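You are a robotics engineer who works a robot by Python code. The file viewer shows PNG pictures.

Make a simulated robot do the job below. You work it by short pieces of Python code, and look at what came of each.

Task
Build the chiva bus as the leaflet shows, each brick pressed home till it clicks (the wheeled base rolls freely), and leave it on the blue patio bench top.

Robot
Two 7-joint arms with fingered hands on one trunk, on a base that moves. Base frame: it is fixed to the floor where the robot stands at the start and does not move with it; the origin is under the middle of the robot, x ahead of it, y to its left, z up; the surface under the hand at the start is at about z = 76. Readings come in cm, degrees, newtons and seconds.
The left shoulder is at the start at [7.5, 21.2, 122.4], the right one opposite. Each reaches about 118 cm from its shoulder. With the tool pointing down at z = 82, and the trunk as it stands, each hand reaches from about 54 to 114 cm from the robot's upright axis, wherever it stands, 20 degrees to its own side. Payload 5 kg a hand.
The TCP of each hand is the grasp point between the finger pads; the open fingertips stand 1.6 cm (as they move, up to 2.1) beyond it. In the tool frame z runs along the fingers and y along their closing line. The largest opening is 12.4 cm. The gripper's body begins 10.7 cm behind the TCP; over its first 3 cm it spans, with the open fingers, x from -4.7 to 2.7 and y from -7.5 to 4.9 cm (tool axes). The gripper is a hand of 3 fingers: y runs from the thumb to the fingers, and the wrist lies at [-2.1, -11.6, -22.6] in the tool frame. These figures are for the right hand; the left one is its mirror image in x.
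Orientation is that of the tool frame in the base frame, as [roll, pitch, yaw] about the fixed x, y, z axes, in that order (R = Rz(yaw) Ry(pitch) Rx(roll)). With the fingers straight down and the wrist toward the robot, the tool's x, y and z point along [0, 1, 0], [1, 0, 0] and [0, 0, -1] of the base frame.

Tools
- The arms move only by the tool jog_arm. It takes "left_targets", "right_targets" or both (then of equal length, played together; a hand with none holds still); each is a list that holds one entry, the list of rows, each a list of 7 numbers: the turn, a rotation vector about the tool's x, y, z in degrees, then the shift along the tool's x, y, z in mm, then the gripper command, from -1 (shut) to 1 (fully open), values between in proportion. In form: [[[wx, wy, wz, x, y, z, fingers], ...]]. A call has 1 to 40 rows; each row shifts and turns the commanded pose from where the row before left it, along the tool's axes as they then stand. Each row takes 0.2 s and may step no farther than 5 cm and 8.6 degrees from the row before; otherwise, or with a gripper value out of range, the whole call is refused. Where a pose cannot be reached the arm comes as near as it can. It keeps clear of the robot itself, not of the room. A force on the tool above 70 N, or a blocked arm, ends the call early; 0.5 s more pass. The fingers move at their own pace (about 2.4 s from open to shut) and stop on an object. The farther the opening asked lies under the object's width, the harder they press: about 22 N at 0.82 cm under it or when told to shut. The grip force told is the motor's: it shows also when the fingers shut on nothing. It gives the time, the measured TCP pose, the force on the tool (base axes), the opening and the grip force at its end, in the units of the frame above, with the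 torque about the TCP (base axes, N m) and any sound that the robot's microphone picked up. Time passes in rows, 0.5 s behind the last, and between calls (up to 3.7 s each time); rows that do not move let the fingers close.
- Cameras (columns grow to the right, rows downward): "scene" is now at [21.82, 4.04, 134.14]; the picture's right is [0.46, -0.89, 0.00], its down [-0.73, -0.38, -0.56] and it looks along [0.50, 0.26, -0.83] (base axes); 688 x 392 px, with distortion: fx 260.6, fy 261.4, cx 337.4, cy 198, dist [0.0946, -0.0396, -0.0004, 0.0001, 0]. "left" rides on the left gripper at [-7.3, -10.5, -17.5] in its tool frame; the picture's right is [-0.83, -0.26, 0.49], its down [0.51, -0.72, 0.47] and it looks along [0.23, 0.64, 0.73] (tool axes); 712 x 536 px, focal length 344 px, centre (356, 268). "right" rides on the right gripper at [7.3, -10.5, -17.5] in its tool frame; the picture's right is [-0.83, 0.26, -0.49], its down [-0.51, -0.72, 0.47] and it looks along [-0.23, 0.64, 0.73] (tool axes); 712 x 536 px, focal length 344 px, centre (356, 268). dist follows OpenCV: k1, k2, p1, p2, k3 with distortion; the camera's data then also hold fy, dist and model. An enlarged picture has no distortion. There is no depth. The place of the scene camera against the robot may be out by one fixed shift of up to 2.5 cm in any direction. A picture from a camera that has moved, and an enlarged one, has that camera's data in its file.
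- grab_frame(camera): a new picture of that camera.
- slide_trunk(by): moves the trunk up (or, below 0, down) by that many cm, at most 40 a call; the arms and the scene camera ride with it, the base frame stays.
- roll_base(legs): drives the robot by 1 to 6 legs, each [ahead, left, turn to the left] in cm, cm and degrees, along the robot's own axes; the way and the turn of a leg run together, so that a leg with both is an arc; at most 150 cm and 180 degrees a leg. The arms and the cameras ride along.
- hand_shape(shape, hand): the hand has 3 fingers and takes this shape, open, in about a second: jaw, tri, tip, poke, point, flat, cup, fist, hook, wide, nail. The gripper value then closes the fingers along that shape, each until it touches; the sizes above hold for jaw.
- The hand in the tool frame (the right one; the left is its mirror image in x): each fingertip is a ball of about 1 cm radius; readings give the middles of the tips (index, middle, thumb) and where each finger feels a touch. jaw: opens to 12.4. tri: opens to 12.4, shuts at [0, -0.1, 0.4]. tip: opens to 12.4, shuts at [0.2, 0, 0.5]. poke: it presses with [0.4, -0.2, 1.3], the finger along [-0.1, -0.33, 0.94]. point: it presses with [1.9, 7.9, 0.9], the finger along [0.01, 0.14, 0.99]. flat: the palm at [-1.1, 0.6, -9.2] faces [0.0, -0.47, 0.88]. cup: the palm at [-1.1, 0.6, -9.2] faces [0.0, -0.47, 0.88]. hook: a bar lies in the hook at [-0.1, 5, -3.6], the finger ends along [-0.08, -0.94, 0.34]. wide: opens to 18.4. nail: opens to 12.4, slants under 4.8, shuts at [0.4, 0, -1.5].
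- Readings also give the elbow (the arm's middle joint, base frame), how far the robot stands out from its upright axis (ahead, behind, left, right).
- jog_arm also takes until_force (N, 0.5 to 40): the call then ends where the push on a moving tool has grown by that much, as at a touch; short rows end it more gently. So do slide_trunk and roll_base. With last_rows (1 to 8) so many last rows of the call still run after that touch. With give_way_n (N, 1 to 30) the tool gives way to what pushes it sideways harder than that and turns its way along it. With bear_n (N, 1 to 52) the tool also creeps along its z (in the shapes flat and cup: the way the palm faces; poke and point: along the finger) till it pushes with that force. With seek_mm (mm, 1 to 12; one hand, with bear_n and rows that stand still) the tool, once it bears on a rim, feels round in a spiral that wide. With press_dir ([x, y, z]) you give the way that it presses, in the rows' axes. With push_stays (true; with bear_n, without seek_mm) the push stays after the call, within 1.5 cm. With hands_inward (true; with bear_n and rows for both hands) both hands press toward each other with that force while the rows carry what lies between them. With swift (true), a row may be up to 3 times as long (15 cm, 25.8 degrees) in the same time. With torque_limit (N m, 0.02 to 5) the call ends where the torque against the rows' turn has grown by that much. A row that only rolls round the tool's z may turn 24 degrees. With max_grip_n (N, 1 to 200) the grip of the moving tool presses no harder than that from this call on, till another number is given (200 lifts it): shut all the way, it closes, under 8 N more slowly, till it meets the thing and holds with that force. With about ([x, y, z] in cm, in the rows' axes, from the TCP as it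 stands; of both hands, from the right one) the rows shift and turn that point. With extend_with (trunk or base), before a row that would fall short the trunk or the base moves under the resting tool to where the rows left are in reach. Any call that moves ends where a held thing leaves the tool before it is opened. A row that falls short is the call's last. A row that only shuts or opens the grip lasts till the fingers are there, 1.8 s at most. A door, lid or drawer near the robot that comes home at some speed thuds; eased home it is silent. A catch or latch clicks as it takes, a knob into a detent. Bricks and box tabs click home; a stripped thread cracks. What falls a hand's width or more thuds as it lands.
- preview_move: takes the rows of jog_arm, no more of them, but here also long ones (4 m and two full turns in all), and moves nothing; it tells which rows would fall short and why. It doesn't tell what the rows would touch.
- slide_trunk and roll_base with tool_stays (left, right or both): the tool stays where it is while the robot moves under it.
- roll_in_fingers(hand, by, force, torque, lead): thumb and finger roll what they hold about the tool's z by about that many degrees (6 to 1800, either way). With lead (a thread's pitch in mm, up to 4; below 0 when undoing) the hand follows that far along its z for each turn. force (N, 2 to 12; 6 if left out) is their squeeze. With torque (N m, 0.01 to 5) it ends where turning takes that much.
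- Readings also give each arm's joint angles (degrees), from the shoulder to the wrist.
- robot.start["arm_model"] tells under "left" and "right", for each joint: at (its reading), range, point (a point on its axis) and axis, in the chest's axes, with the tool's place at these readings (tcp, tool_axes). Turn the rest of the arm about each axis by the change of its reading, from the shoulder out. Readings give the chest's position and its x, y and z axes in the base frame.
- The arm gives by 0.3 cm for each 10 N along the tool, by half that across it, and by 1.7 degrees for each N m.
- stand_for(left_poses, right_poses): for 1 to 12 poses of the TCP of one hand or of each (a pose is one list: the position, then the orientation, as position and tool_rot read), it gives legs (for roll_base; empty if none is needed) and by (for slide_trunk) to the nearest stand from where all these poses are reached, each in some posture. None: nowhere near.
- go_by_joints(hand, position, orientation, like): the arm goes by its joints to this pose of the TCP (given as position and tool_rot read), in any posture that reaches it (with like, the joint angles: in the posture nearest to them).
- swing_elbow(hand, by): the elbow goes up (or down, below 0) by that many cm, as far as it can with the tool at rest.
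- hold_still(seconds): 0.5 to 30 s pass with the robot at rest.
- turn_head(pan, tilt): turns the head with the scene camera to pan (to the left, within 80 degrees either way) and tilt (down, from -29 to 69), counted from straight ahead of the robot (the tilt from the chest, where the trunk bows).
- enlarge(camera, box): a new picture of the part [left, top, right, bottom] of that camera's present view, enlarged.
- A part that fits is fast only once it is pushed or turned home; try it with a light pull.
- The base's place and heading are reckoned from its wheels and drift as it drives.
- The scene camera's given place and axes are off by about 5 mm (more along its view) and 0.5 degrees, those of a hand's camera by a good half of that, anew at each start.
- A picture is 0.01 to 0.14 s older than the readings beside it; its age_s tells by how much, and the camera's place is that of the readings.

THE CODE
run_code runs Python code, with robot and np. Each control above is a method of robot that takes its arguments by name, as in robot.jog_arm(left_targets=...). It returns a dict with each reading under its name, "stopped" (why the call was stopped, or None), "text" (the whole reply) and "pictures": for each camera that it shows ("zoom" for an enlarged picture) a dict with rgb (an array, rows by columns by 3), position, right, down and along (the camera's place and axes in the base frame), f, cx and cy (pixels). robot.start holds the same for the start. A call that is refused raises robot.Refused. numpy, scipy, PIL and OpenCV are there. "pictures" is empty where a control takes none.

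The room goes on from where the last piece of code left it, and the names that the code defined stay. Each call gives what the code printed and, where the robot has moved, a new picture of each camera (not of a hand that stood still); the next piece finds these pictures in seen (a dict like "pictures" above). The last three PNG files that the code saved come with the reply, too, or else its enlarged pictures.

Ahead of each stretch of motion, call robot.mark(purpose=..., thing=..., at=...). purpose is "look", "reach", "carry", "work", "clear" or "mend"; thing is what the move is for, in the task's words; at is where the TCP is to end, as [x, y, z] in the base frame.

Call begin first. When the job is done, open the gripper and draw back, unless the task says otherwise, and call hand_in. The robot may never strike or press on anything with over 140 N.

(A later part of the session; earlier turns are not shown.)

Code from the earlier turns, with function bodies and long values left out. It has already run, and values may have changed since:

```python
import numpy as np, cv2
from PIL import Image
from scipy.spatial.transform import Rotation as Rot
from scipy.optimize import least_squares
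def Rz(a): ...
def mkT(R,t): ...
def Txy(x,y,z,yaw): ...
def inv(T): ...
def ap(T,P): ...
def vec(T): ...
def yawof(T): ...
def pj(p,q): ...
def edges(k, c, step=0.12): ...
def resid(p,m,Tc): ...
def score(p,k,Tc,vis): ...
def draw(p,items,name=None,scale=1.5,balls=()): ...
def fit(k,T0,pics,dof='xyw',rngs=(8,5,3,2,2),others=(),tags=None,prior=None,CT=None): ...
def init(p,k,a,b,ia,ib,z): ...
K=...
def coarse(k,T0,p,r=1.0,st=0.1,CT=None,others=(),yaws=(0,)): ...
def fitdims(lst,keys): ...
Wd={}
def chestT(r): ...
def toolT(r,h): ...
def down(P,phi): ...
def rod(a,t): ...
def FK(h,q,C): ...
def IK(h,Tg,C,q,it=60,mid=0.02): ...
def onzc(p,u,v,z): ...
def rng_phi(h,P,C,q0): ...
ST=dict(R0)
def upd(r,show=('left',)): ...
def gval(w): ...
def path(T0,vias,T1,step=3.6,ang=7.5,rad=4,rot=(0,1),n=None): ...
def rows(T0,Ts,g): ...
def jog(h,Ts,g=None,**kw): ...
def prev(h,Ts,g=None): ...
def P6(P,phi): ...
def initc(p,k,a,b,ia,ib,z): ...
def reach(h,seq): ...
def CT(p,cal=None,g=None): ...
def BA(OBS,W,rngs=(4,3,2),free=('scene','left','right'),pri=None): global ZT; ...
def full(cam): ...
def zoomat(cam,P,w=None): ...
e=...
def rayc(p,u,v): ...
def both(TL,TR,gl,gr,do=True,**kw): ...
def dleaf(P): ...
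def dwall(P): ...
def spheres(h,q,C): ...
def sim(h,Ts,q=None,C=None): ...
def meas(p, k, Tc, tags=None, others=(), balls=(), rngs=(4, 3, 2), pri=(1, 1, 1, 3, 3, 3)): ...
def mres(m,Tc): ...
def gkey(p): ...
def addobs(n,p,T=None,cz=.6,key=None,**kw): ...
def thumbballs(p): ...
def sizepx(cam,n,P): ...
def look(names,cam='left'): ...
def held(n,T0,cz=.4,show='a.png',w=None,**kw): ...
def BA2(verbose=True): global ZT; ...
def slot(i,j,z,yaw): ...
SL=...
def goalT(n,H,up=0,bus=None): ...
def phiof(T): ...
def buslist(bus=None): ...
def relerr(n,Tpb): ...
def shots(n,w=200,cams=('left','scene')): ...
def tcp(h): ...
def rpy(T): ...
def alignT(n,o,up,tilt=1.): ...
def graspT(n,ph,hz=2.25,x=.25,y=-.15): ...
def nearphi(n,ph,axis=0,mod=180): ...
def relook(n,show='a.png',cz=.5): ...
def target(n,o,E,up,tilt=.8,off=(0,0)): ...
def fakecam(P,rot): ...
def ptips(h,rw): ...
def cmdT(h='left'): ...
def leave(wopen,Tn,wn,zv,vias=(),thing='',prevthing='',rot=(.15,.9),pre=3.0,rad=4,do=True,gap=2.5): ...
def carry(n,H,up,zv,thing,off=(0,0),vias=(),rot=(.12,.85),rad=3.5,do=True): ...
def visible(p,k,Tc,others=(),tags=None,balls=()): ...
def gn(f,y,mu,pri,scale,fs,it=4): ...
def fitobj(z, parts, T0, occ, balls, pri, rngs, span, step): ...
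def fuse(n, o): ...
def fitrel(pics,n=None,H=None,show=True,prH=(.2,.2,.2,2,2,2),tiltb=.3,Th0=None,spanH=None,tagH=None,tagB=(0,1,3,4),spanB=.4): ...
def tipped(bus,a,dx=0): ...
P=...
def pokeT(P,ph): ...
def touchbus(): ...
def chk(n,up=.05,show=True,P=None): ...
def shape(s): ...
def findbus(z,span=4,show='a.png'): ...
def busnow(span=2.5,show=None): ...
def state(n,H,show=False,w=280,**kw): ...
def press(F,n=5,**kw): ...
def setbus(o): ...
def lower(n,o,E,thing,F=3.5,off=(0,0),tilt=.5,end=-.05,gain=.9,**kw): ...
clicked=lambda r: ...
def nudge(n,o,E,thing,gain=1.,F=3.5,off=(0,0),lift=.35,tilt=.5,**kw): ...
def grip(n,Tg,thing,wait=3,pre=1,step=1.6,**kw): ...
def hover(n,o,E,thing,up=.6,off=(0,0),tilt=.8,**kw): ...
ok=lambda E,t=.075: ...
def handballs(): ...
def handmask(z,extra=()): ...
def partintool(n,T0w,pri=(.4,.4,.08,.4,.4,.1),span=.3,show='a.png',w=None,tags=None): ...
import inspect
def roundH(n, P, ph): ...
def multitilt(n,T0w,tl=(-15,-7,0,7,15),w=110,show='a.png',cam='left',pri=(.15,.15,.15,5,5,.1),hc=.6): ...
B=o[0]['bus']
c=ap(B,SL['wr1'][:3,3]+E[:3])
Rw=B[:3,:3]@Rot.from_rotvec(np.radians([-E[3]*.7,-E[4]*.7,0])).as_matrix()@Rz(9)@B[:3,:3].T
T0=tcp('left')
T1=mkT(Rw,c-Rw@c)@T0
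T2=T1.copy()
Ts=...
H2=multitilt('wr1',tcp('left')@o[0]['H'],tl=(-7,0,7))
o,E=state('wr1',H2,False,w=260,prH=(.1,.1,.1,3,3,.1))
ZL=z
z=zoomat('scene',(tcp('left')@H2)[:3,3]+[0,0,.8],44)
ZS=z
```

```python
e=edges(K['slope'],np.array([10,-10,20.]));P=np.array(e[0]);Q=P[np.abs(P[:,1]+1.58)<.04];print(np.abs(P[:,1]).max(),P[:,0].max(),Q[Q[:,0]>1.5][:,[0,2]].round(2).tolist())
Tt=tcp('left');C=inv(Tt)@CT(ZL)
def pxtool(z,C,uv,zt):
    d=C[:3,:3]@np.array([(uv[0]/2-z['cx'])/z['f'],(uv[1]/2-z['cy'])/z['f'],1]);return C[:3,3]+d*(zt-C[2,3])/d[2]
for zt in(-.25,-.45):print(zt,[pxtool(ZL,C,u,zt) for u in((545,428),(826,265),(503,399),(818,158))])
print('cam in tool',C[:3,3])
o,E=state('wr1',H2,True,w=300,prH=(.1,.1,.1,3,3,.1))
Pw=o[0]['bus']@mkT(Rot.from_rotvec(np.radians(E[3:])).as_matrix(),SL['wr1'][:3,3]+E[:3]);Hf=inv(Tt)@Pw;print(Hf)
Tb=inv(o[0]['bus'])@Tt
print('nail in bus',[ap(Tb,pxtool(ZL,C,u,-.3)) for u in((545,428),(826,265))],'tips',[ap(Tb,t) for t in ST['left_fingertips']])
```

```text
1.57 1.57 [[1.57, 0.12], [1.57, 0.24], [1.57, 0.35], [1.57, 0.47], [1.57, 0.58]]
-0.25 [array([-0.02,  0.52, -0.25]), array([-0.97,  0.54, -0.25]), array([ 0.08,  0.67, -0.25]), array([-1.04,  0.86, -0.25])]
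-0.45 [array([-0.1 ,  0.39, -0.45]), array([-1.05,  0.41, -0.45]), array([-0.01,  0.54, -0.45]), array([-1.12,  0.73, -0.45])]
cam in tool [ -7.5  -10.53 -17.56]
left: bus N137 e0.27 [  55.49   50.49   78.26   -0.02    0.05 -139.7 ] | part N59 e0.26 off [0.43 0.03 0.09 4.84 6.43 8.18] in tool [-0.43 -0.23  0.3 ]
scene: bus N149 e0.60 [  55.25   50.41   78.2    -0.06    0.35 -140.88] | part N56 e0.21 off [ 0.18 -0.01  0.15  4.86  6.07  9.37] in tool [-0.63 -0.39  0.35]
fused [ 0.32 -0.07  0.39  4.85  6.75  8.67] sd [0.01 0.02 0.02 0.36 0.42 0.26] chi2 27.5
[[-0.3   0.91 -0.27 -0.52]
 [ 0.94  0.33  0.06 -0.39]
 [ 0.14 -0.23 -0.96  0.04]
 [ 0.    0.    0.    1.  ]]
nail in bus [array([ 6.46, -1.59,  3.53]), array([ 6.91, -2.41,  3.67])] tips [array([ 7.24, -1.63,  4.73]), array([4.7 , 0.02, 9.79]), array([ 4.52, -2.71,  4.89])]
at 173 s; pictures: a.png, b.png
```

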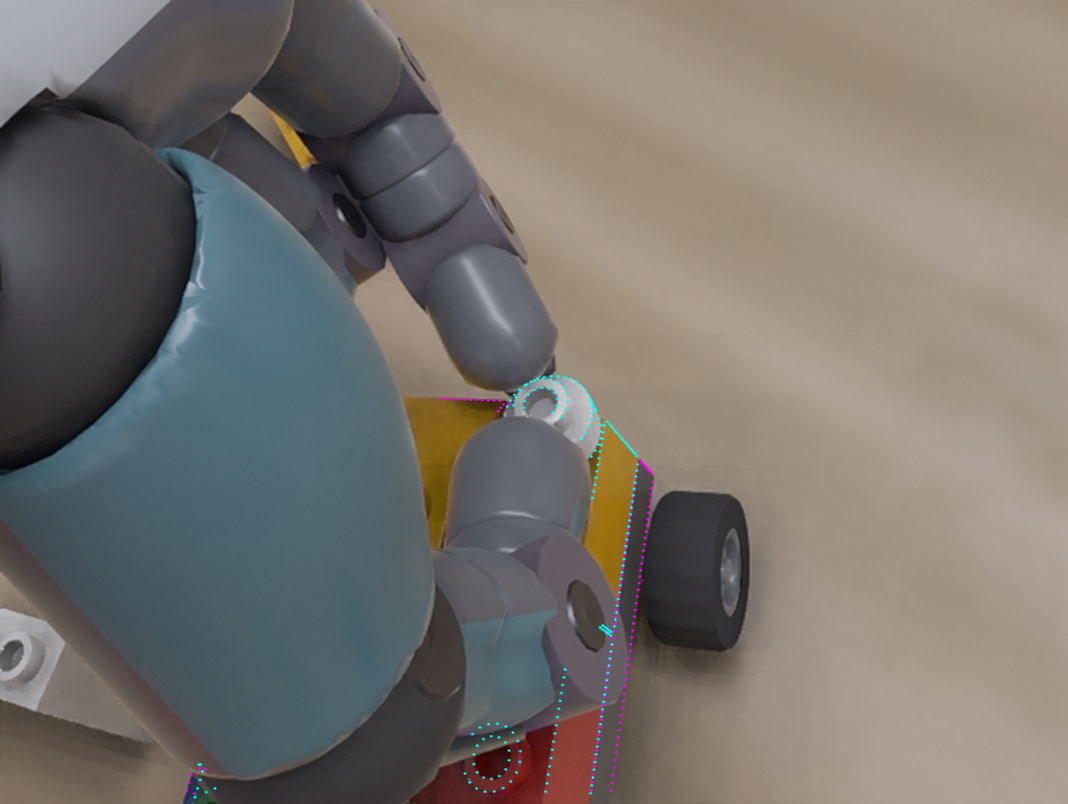

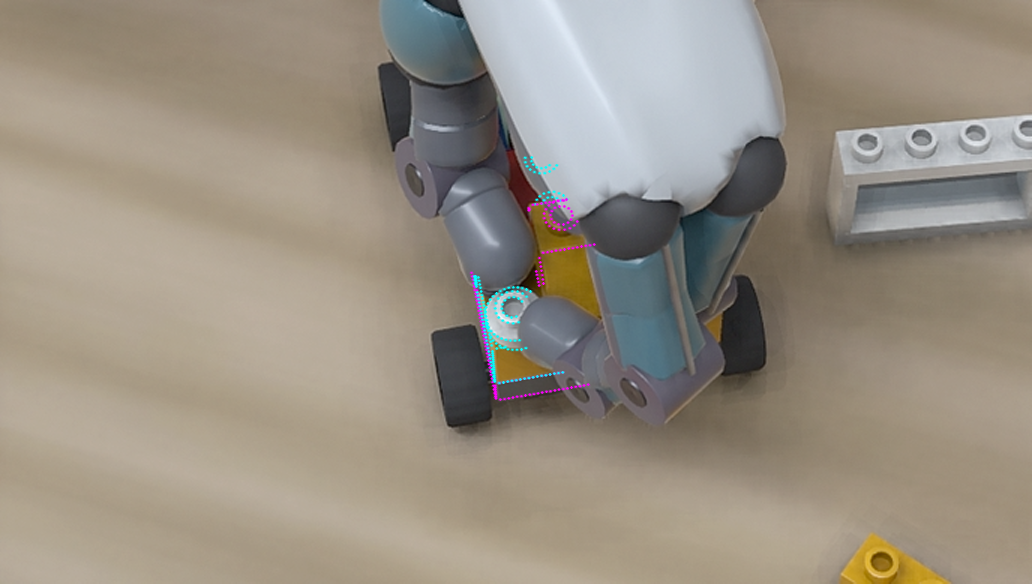

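```python
setbus(o)
SL['wr1'],SL['wr2']=SL['wr2'],SL['wr1']
def spinH(n,H,ph):
    for _ in range(3):
        d=(phiof(goalT(n,H))-ph+180)%360-180;H=H@Txy(0,0,0,d)
    return H
H=spinH('wr1',Hf,yawof(Wd['bus'])-3);G=goalT('wr1',H);print(rpy(G),phiof(G))
Tb=inv(Wd['bus'])@G
print('nail',[ap(Tb,p) for p in([-.05,.47,-.33],[-1,.49,-.33],[-1.12,.73,-.45])],'tips',[ap(Tb,t) for t in ST['left_fingertips']])
Ts=carry('wr1',H,1.3,84.4,'white round plate',off=(0,.25),rad=1.2,do=False)
for T in Ts:print(relerr('wr1',inv(Wd['bus'])@T@H))
```

```text
[ 52.72  44.39  80.94 176.33  15.53 -54.15] -143.17216254805766
nail [array([6.47, 2.91, 3.16]), array([6.43, 2.  , 3.42]), array([6.65, 1.9 , 3.58])] tips [array([7.06, 2.63, 4.43]), array([5.41, 5.97, 8.99]), array([4.17, 3.11, 4.32])]
  cmd-meas [-0.14  0.11 -0.15] [-0.13 -0.22 -0.11] 6
left leaf (24.2, 'palm', 5) wall (14.2, 'fore', 6) err 0.0 q [ 95.  44. -84. 102. 114. -95. -81.] elbow [ 42.14  80.92 108.28]
phi -143.17216254805766 8
every row is in reach
left fingertips at the last pose, as now bent (base frame): [[51.9, 43.8, 83.8], [55.3, 42.2, 88.4], [54.4, 45.2, 83.8]]
[ 0.36 -5.03  0.95  5.87  5.69 31.07]
[ 0.33 -5.02  2.18  5.28  5.12 27.94]
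[ 0.25 -4.27  3.39  3.98  3.86 21.08]
[ 0.16 -2.71  3.45  2.68  2.6  14.21]
[ 0.08 -1.14  3.46  1.39  1.35  7.35]
[0.   0.18 2.83 0.09 0.09 0.48]
[ 0.    0.25  1.81 -0.    0.   -0.  ]
[ 0.    0.25  1.3  -0.    0.   -0.  ]
at 173 s; pictures: scene
```

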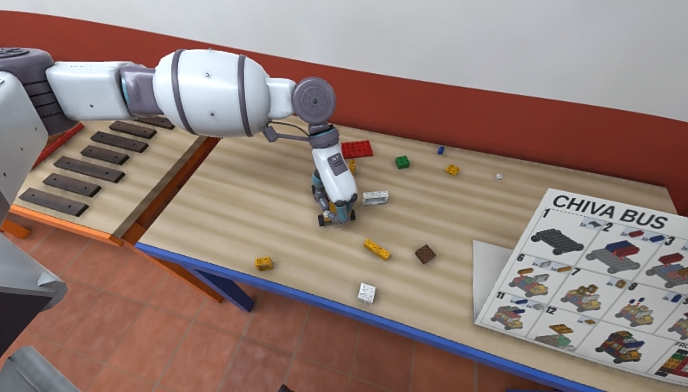

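```python
r=carry('wr1',H,1.3,84.4,'white round plate',off=(0,.25),rad=1.2)
H2=multitilt('wr1',tcp('left')@H,tl=(-6,0,6),show='c.png')
o,E=state('wr1',H2,True,w=300,prH=(.1,.1,.1,3,3,.1))
```

```text
cmd-meas [-0.14  0.11 -0.15] [-0.13 -0.22 -0.11] 6
left leaf (24.2, 'palm', 5) wall (14.2, 'fore', 6) err 0.0 q [ 95.  44. -84. 102. 114. -95. -81.] elbow [ 42.14  80.92 108.28]
phi -143.17216254805766 8
t 175.1 stopped None ["left joints allow a turn about the tool's z of: [110.0, -220.0]", 'stops so far: 1']
   left [52.7, 44.21, 82.29] [176.6, 15.6, -54.1] F [-0.7, -0.2, 0.3] M [0.0, 0.0, 0.02] w 0.48 g 5.7 [[-0.63, 1.07, -1.35], [1.35, -0.34, -7.11], [-0.32, -1.76, -1.6]] [94.4, 43.8, -82.3, 102.5, 112.9, -95.2, -80.1] [('left_touch', [[-0.59, 0.53, -0.52], None, [-0.45, -0.99, -0.66]])]
  elbow [41.69, 81.09, 107.73] err [-0.   -0.26  0.15]
0.11 0 0 0 9 [0.16 0.44 1.37 0.22 0.06 0.03] [-0.52 -0.39  0.04]
0.11 0 -6 0 9 [ 0.22  0.44  1.37  0.23 -5.94  0.01] [-0.52 -0.33  0.04]
0.11 6 6 0 9 [0.1  0.5  1.37 6.22 6.06 0.04] [-0.47 -0.45  0.02]
0.11 -6 0 0 9 [ 0.16  0.37  1.37 -5.78  0.06  0.03] [-0.58 -0.39  0.06]
left: bus N0 e9.00 [  55.49   50.46   78.13    0.      0.   -140.17] | part N0 e9.00 off [0.17 0.44 1.44 0.14 0.13 0.03] in tool [-0.52 -0.39  0.04]
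scene: bus N1905 e0.32 [  55.24   50.46   78.16    0.02    0.02 -139.88] | part N45 e0.24 off [ 0.06  0.34  1.31  0.36  0.14 -0.26] in tool [-0.71 -0.3   0.21]
fused [ 0.09  0.34  1.36  0.39  0.12 -0.26] sd [0.13 0.04 0.2  0.71 0.79 0.29] chi2 1.0
at 175 s; pictures: scene, left, c.png, a.png, b.png
```

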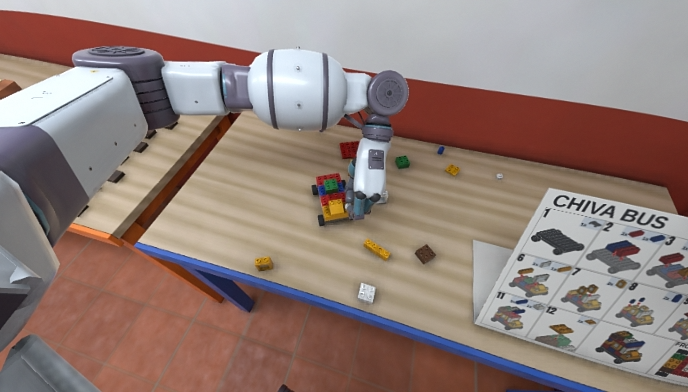

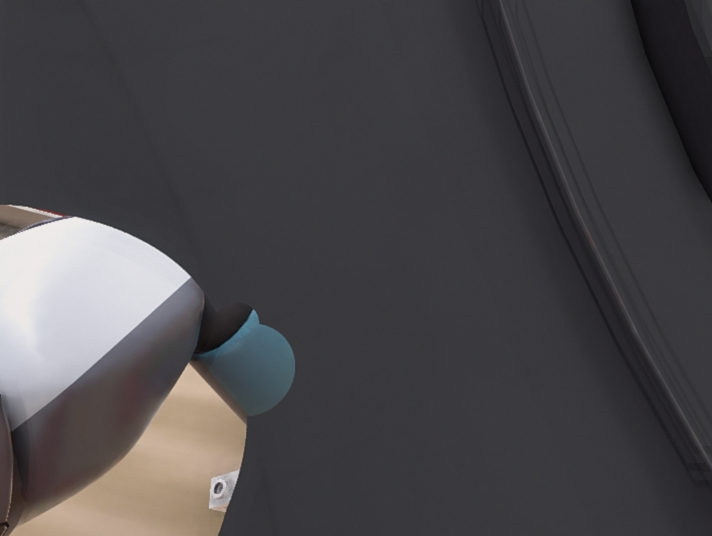

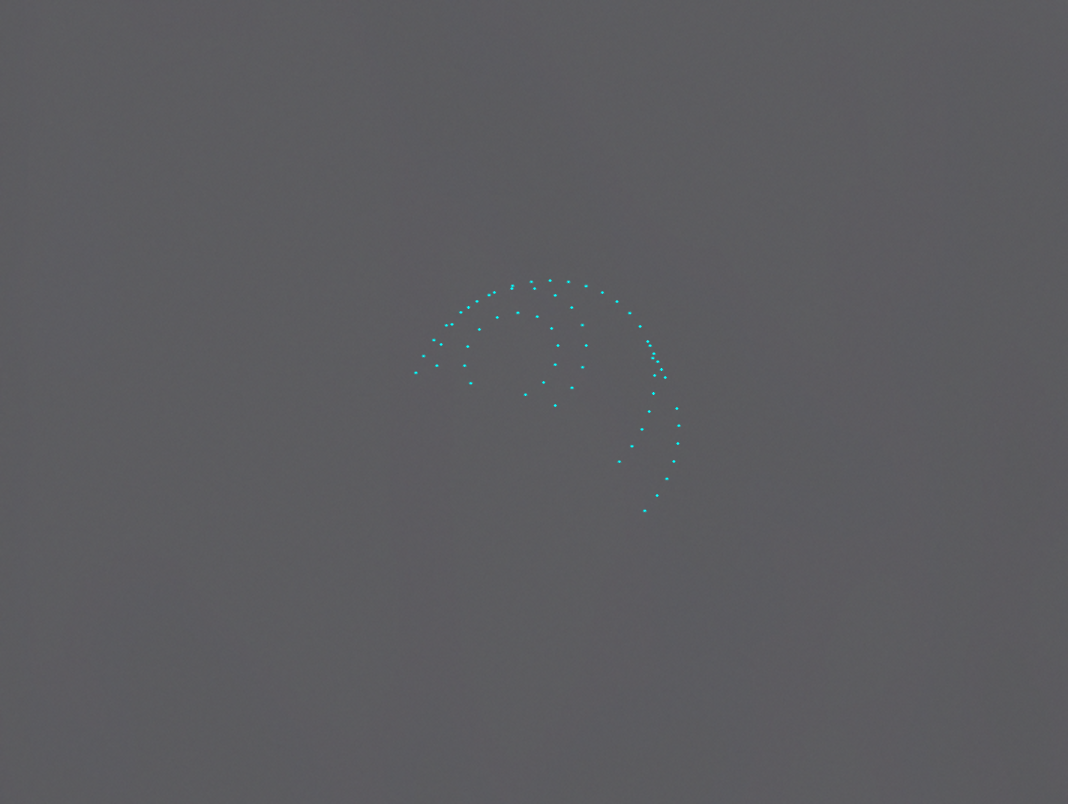

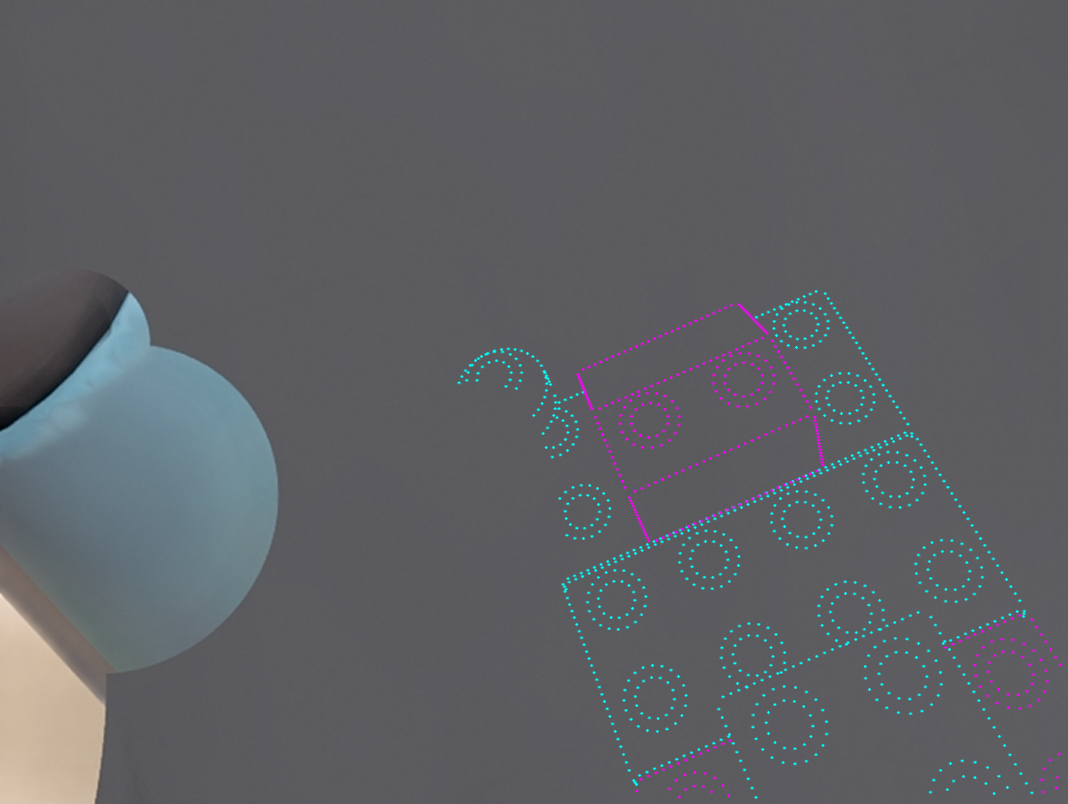

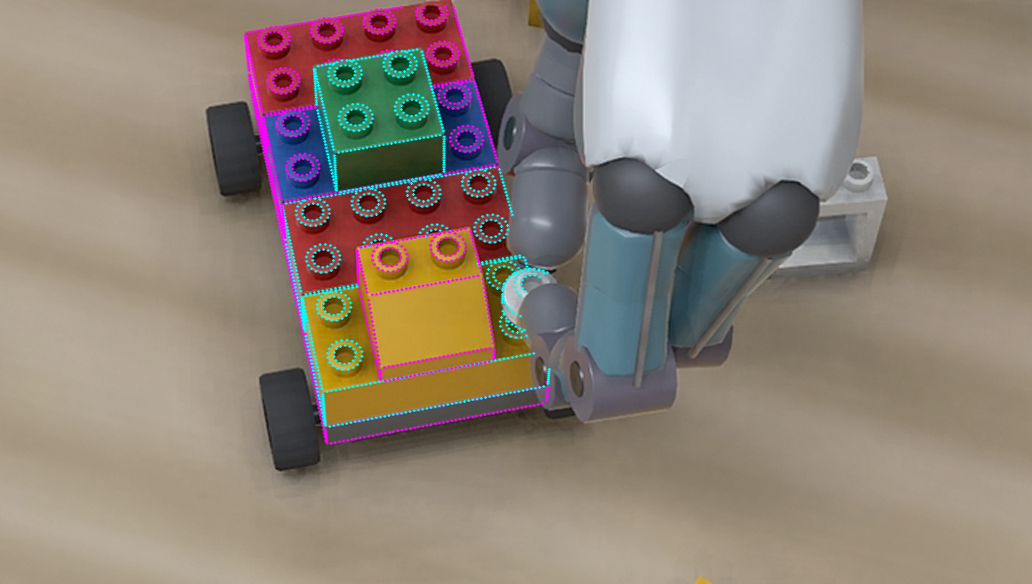

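```python
q0=np.array(ST['left_joint angles'],float);C=chestT(ST);Tt=tcp('left')
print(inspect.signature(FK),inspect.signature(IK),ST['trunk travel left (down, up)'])
AM=robot.start['arm_model']['left'];print(AM if len(str(AM))<1500 else str(AM)[:1500])
def ikfix(T,j,val,q0,C):
    def f(x):
        q=np.insert(x,j,val);v=vec(inv(T)@FK('left',q,C)[0]);return np.r_[v[:3],v[3:]*.3]
    s=least_squares(f,np.delete(q0,j));q=np.insert(s.x,j,val);return q,np.abs(s.fun).max()
for v in(-60,-70,-82,-95,-105,-115,-125):
    q,e=ikfix(Tt,2,v,q0,C);print(q.round(0),round(e,2),FK('left',q,C)[1][3])
```

```text
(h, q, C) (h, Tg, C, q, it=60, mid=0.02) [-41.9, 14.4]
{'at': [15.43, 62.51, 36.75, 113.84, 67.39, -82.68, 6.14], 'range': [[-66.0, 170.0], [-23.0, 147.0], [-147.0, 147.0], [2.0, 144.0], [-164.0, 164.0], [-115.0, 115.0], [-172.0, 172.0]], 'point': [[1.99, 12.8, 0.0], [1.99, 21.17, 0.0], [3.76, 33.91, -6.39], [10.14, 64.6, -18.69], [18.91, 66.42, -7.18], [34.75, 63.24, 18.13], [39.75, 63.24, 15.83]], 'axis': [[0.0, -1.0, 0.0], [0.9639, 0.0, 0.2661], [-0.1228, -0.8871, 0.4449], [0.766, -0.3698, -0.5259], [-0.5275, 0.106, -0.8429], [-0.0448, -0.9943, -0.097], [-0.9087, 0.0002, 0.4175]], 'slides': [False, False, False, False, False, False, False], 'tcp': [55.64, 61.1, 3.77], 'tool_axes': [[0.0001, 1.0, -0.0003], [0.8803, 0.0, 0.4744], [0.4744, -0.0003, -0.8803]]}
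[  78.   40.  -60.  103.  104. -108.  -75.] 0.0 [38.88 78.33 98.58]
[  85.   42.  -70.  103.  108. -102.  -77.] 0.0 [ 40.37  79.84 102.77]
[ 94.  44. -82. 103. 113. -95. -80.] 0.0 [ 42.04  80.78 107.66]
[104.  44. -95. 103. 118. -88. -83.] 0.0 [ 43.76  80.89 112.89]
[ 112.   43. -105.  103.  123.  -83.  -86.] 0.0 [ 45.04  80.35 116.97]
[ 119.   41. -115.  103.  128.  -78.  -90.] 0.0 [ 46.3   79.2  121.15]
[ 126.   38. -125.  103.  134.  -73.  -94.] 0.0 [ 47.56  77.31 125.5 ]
at 175 s; pictures: none, as the robot has not moved
```

```python
robot.mark(purpose='look',thing='white round plate',at=[float(a) for a in tcp('left')[:3,3]])
r=upd(robot.swing_elbow(hand='left',by=15));print(r['left_elbow'])
o,E=state('wr1',H,True,w=300,prH=(.1,.1,.1,3,3,.1))
```

```text
t 177.0 stopped None ['stops so far: 1']
   left [52.94, 44.19, 82.28] [176.5, 15.5, -54.1] F [0.0, 0.5, 0.2] M [-0.01, -0.01, 0.01] w 0.48 g 6.1 [[-0.63, 1.07, -1.35], [1.35, -0.34, -7.11], [-0.32, -1.76, -1.6]] [120.7, 40.4, -117.3, 102.6, 129.3, -77.2, -90.9] [('left_touch', [[-0.55, 0.46, -0.49], None, [-0.54, -0.91, -0.63]])]
[46.2, 78.64, 122.12]
left: bus N1055 e0.42 [  55.4    50.42   78.25   -0.02   -0.22 -139.85] | part N56 e0.19 off [ 0.07  0.35  1.2   0.08  1.96 -0.28] in tool [-0.48 -0.33  0.17]
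scene: bus N1892 e0.35 [  55.24   50.48   78.16    0.01    0.02 -139.89] | part N42 e0.19 off [-0.03  0.36  1.27  0.9  -0.34 -0.25] in tool [-0.61 -0.3   0.25]
fused [ 0.    0.34  1.3   0.26  1.47 -0.26] sd [0.01 0.02 0.02 0.38 0.4  0.25] chi2 12.4
at 177 s; pictures: scene, a.png, b.png
```

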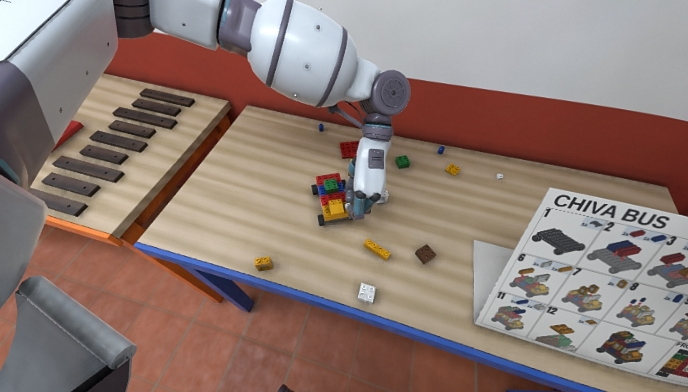

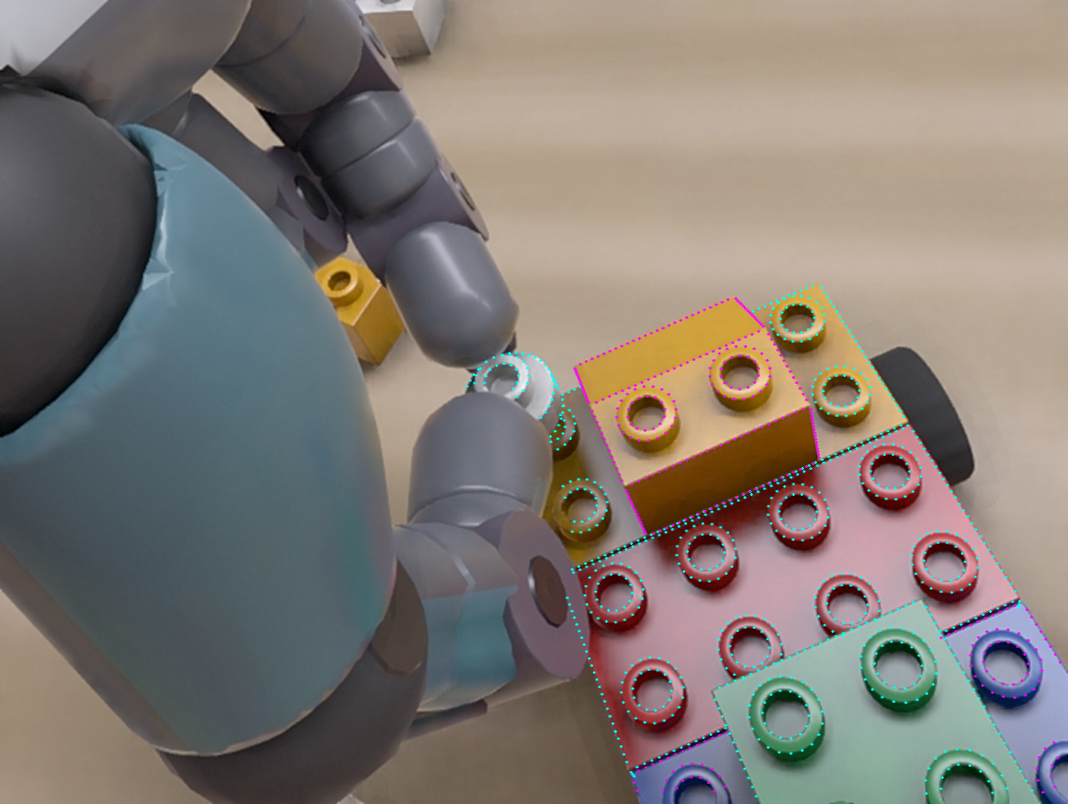

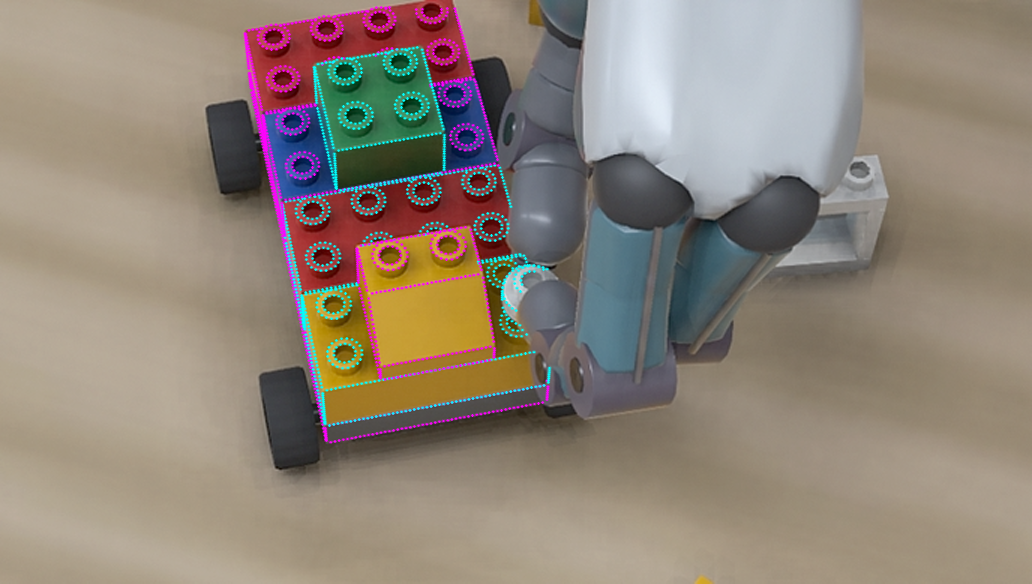

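```python
kw=dict(w=300,prH=(.1,.1,.1,3,3,.1))
setbus(o);Ta,_=target('wr1',o,E,.62,.5,(0,.09))
robot.mark(purpose='carry',thing='white round plate',at=[float(a) for a in Ta[:3,3]-[0,0,.6]])
jog('left',path(tcp('left'),[],Ta,n=4))
o,E=state('wr1',o[0]['H'],True,**kw)
```

```text
t 177.9 stopped None ["left joints allow a turn about the tool's z of: [110.0, -230.0]", 'stops so far: 1']
   left [52.67, 44.5, 81.57] [175.4, 15.6, -54.3] F [0.4, -0.5, -0.4] M [0.03, -0.02, 0.01] w 0.48 g 6.0 [[-0.63, 1.07, -1.35], [1.35, -0.34, -7.11], [-0.32, -1.76, -1.6]] [120.0, 40.4, -117.8, 101.8, 130.0, -77.3, -92.2] [('left_touch', [[-0.52, 0.54, -0.51], None, [-0.49, -0.95, -0.63]])]
left: bus N997 e0.43 [  55.45   50.37   78.16    0.01   -0.16 -139.85] | part N57 e0.29 off [ 0.13  0.09  0.41 -0.11  0.53 -0.29] in tool [-0.43 -0.25  0.29]
scene: bus N1845 e0.33 [  55.24   50.46   78.17    0.06   -0.01 -139.88] | part N43 e0.12 off [-0.14  0.11  0.46  0.02 -1.11 -0.26] in tool [-0.64 -0.39  0.29]
fused [-0.03  0.08  0.64 -0.18  0.31 -0.28] sd [0.01 0.02 0.02 0.39 0.4  0.25] chi2 15.0
at 178 s; pictures: scene, left, a.png, b.png
```

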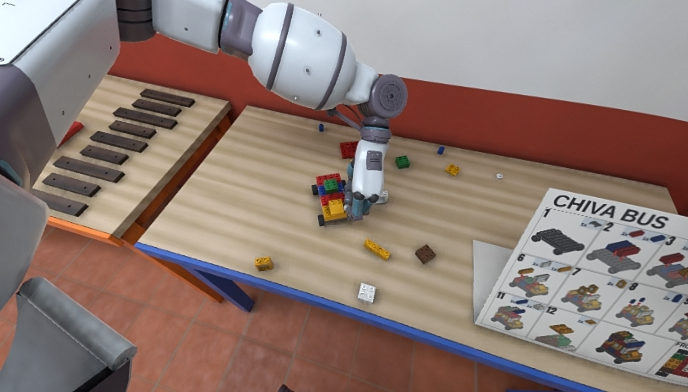

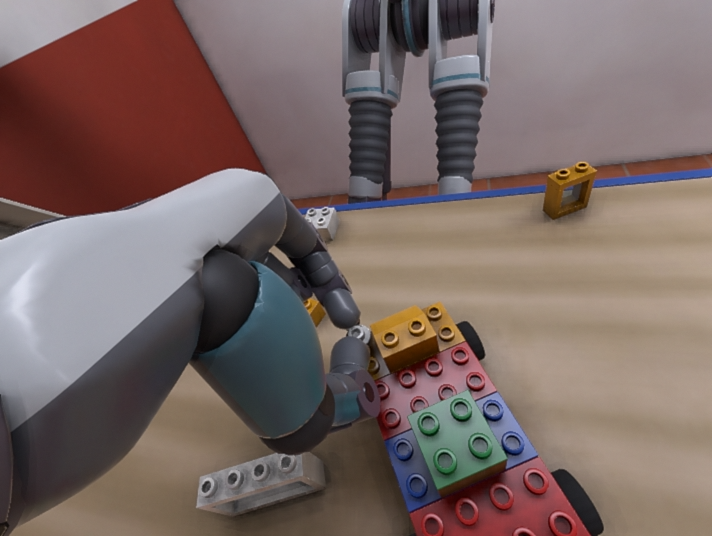

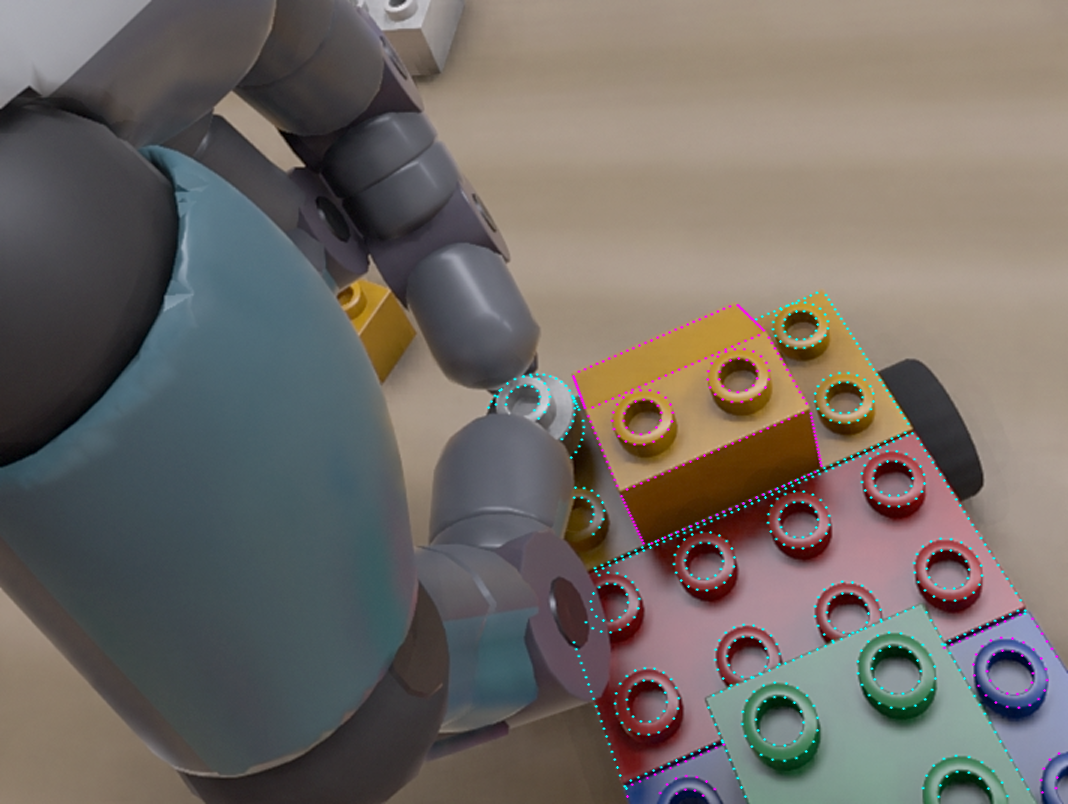

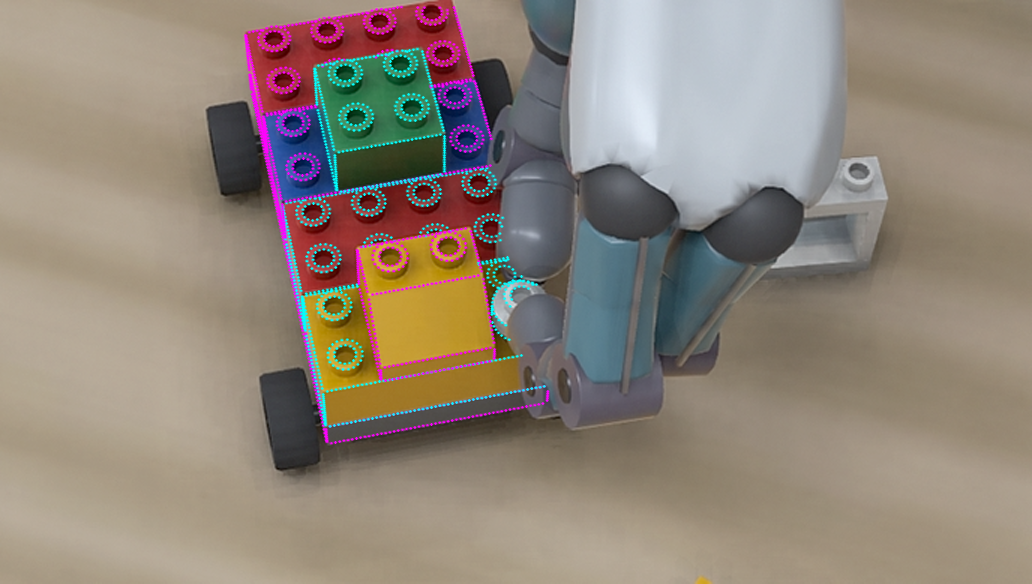

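```python
o,E=lower('wr1',o,E,'white round plate',F=2.5,tilt=0,end=.05,gain=.9,show=True,**kw)
```

```text
t 179.6 stopped stopped in row 6 (left hand): the force on the tool changed by as much as was asked; the commanded pose now lies on the row's line, as far along as the tool got ["left joints allow a turn about the tool's z of: [110.0, -230.0]", 'stops so far: 1', "stopped in row 6 (left hand): the force on the tool changed by as much as was asked; the commanded pose now lies on the row's line, as far along as the tool got"]
   left [52.72, 44.4, 81.17] [175.4, 15.6, -54.3] F [0.4, 0.5, -1.0] M [-0.05, -0.02, 0.0] w 0.48 g 6.1 [[-0.63, 1.07, -1.35], [1.35, -0.34, -7.11], [-0.32, -1.76, -1.6]] [119.5, 40.3, -117.7, 101.6, 129.6, -77.1, -92.2] [('left_touch', [[-0.64, 0.48, -0.45], None, [-0.61, -0.99, -0.48]])]
left: bus N961 e0.46 [  55.48   50.51   78.13    0.02   -0.2  -139.7 ] | part N54 e0.33 off [ 0.2   0.03 -0.04 -1.43  0.89 -0.34] in tool [-0.48 -0.2   0.36]
scene: bus N1808 e0.34 [  55.22   50.44   78.18    0.      0.   -139.8 ] | part N24 e0.13 off [-0.16  0.04 -0.01 -2.53 -0.52 -0.23] in tool [-0.61 -0.29  0.34]
fused [ 0.01  0.01  0.25 -1.86  0.61 -0.29] sd [0.01 0.02 0.02 0.46 0.38 0.25] chi2 20.3
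at 180 s; pictures: scene, left, a.png, b.png
```

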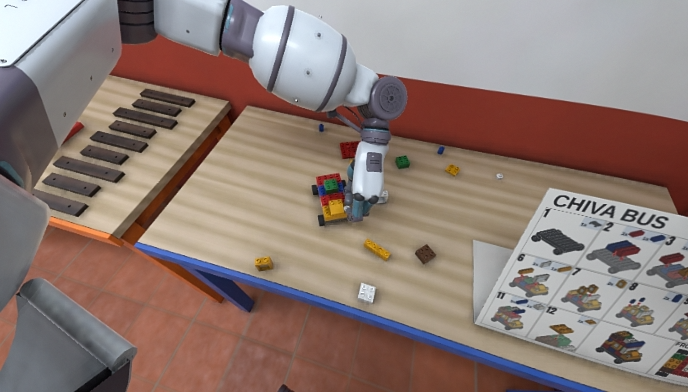

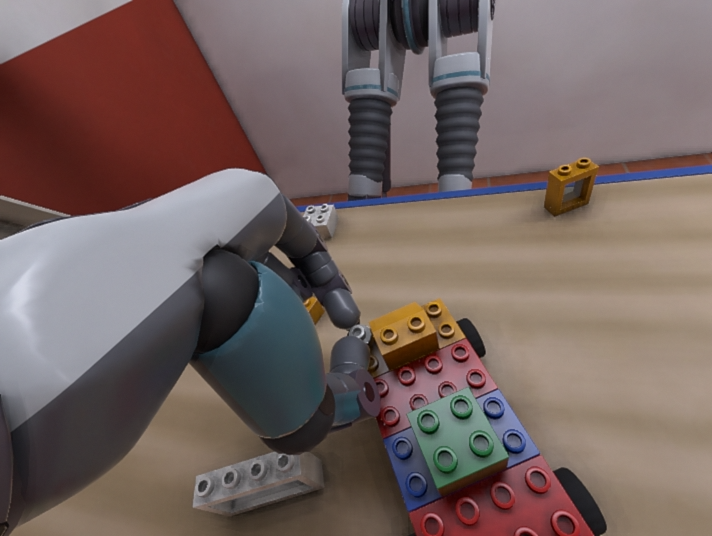

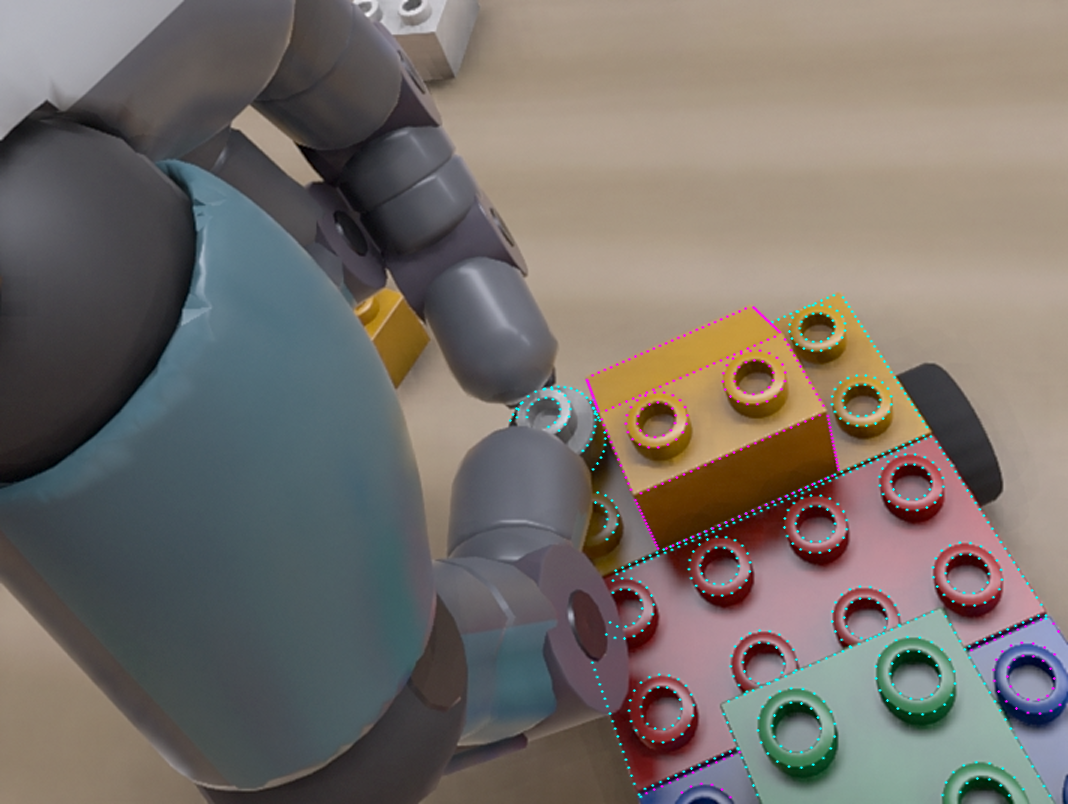

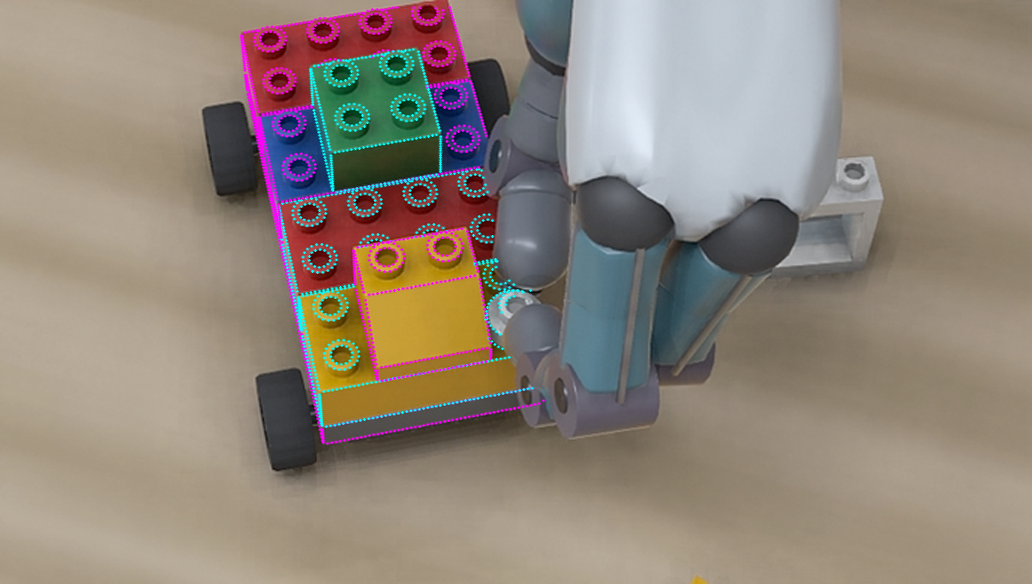

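```python
setbus(o);robot.mark(purpose='work',thing='white round plate',at=[float(a) for a in tcp('left')[:3,3]-[0,0,.25]])
r=press(5.5,4);print(clicked(r))
o,E=state('wr1',o[0]['H'],True,**kw)
```

```text
t 180.7 stopped None ["left joints allow a turn about the tool's z of: [110.0, -230.0]", 'stops so far: 1']
   left [52.57, 44.31, 81.21] [175.4, 15.6, -54.3] F [1.4, -0.8, 3.8] M [0.03, -0.01, 0.05] w 0.54 g 6.0 [[-0.54, 1.09, -1.3], [1.35, -0.34, -7.11], [-0.32, -1.76, -1.6]] [119.3, 40.3, -117.6, 101.5, 129.5, -77.1, -92.2] [('left_touch', [[-0.54, 0.45, -0.45], None, [-0.64, -0.97, -0.67]])]
False
left: bus N971 e0.46 [  55.46   50.33   78.23    0.02   -0.21 -139.74] | part N58 e0.35 off [ 0.19 -0.01 -0.14 -1.98 -0.09 -0.33] in tool [-0.52 -0.21  0.31]
scene: bus N1835 e0.34 [  55.22   50.44   78.16    0.04    0.02 -139.81] | part N37 e0.15 off [-0.07  0.01 -0.01 -1.89 -1.33 -0.24] in tool [-0.76 -0.32  0.34]
fused [ 0.01 -0.02  0.12 -2.04 -0.31 -0.3 ] sd [0.01 0.02 0.02 0.38 0.39 0.25] chi2 15.8
at 181 s; pictures: scene, a.png, b.png
```

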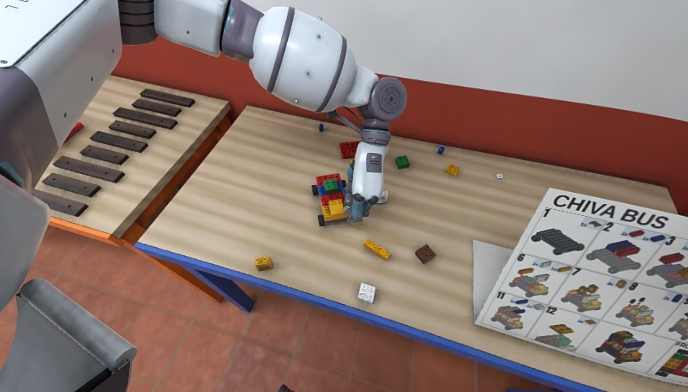

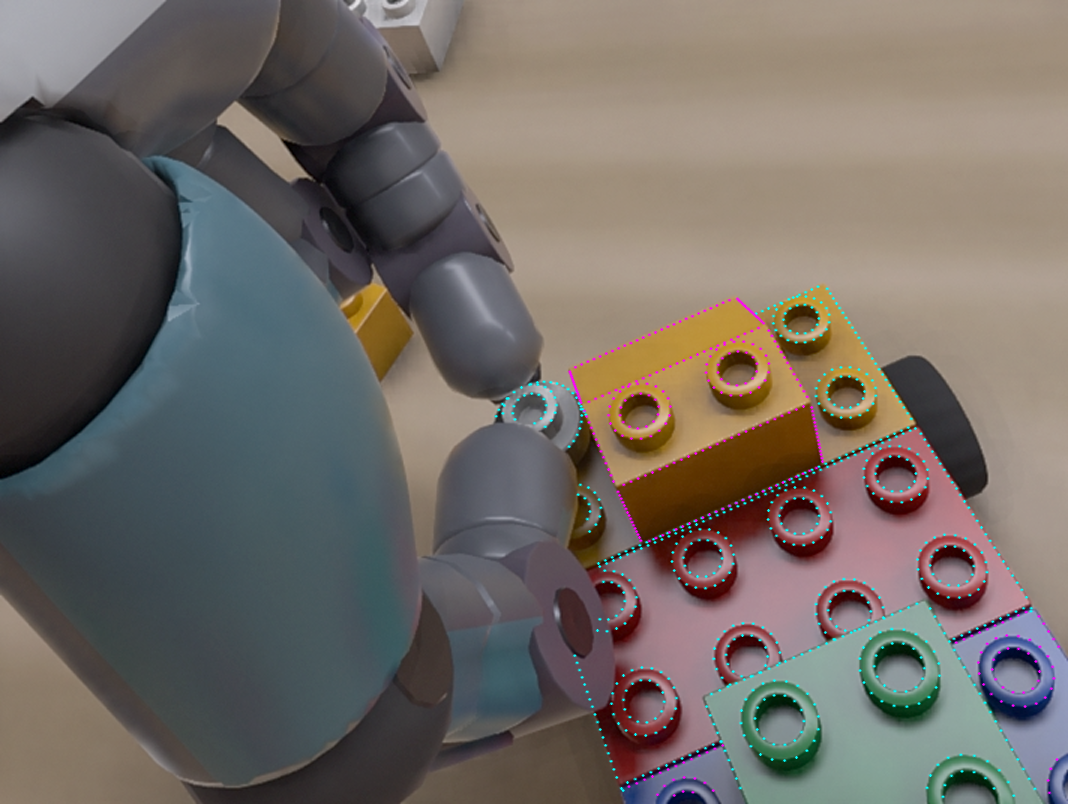

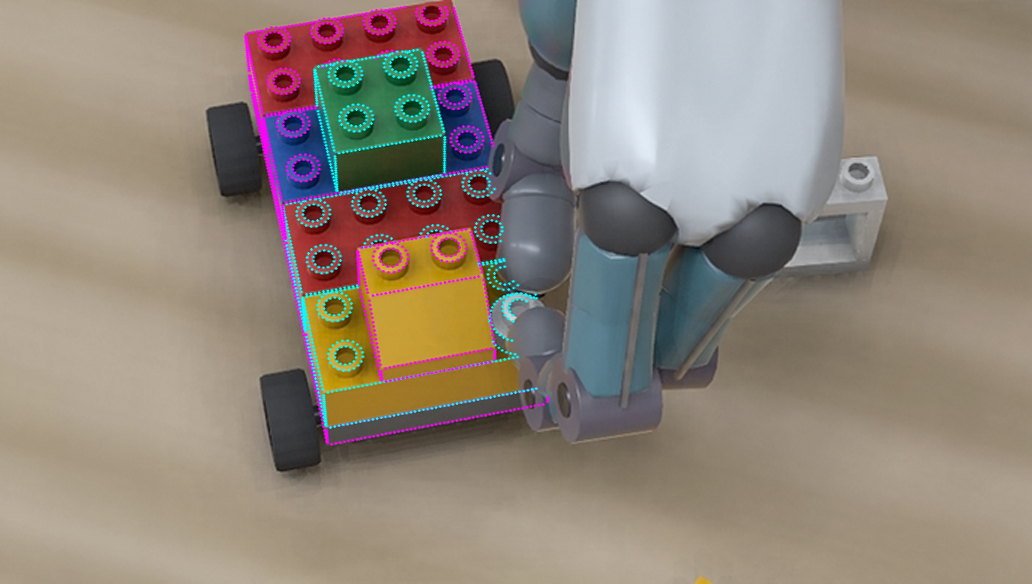

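```python
r=press(7,5);print(clicked(r))
o,E=state('wr1',o[0]['H'],True,**kw)
```

```text
t 181.9 stopped None ["left joints allow a turn about the tool's z of: [110.0, -230.0]", 'stops so far: 1']
   left [52.73, 44.24, 80.89] [175.6, 15.7, -54.4] F [0.5, -1.0, 6.5] M [0.02, -0.04, -0.04] w 0.58 g 5.6 [[-0.57, 1.25, -1.41], [1.35, -0.34, -7.11], [-0.32, -1.76, -1.6]] [119.2, 40.2, -117.6, 101.5, 129.4, -77.0, -92.1] [('left_touch', [[-0.79, 0.5, -0.53], None, [-0.68, -1.17, -0.59]])]
False
left: bus N983 e0.45 [  55.4    50.31   78.29   -0.05   -0.1  -139.77] | part N57 e0.39 off [ 0.22  0.01 -0.24 -4.15  0.53 -0.31] in tool [-0.53 -0.17  0.34]
scene: bus N1829 e0.33 [  55.18   50.41   78.17    0.02    0.01 -139.82] | part N42 e0.23 off [-0.08  0.03 -0.05 -3.51 -0.84 -0.22] in tool [-0.76 -0.34  0.33]
fused [ 0.01 -0.    0.08 -4.15  0.5  -0.3 ] sd [0.01 0.02 0.02 0.41 0.39 0.25] chi2 23.5
at 182 s; pictures: scene, a.png, b.png
```

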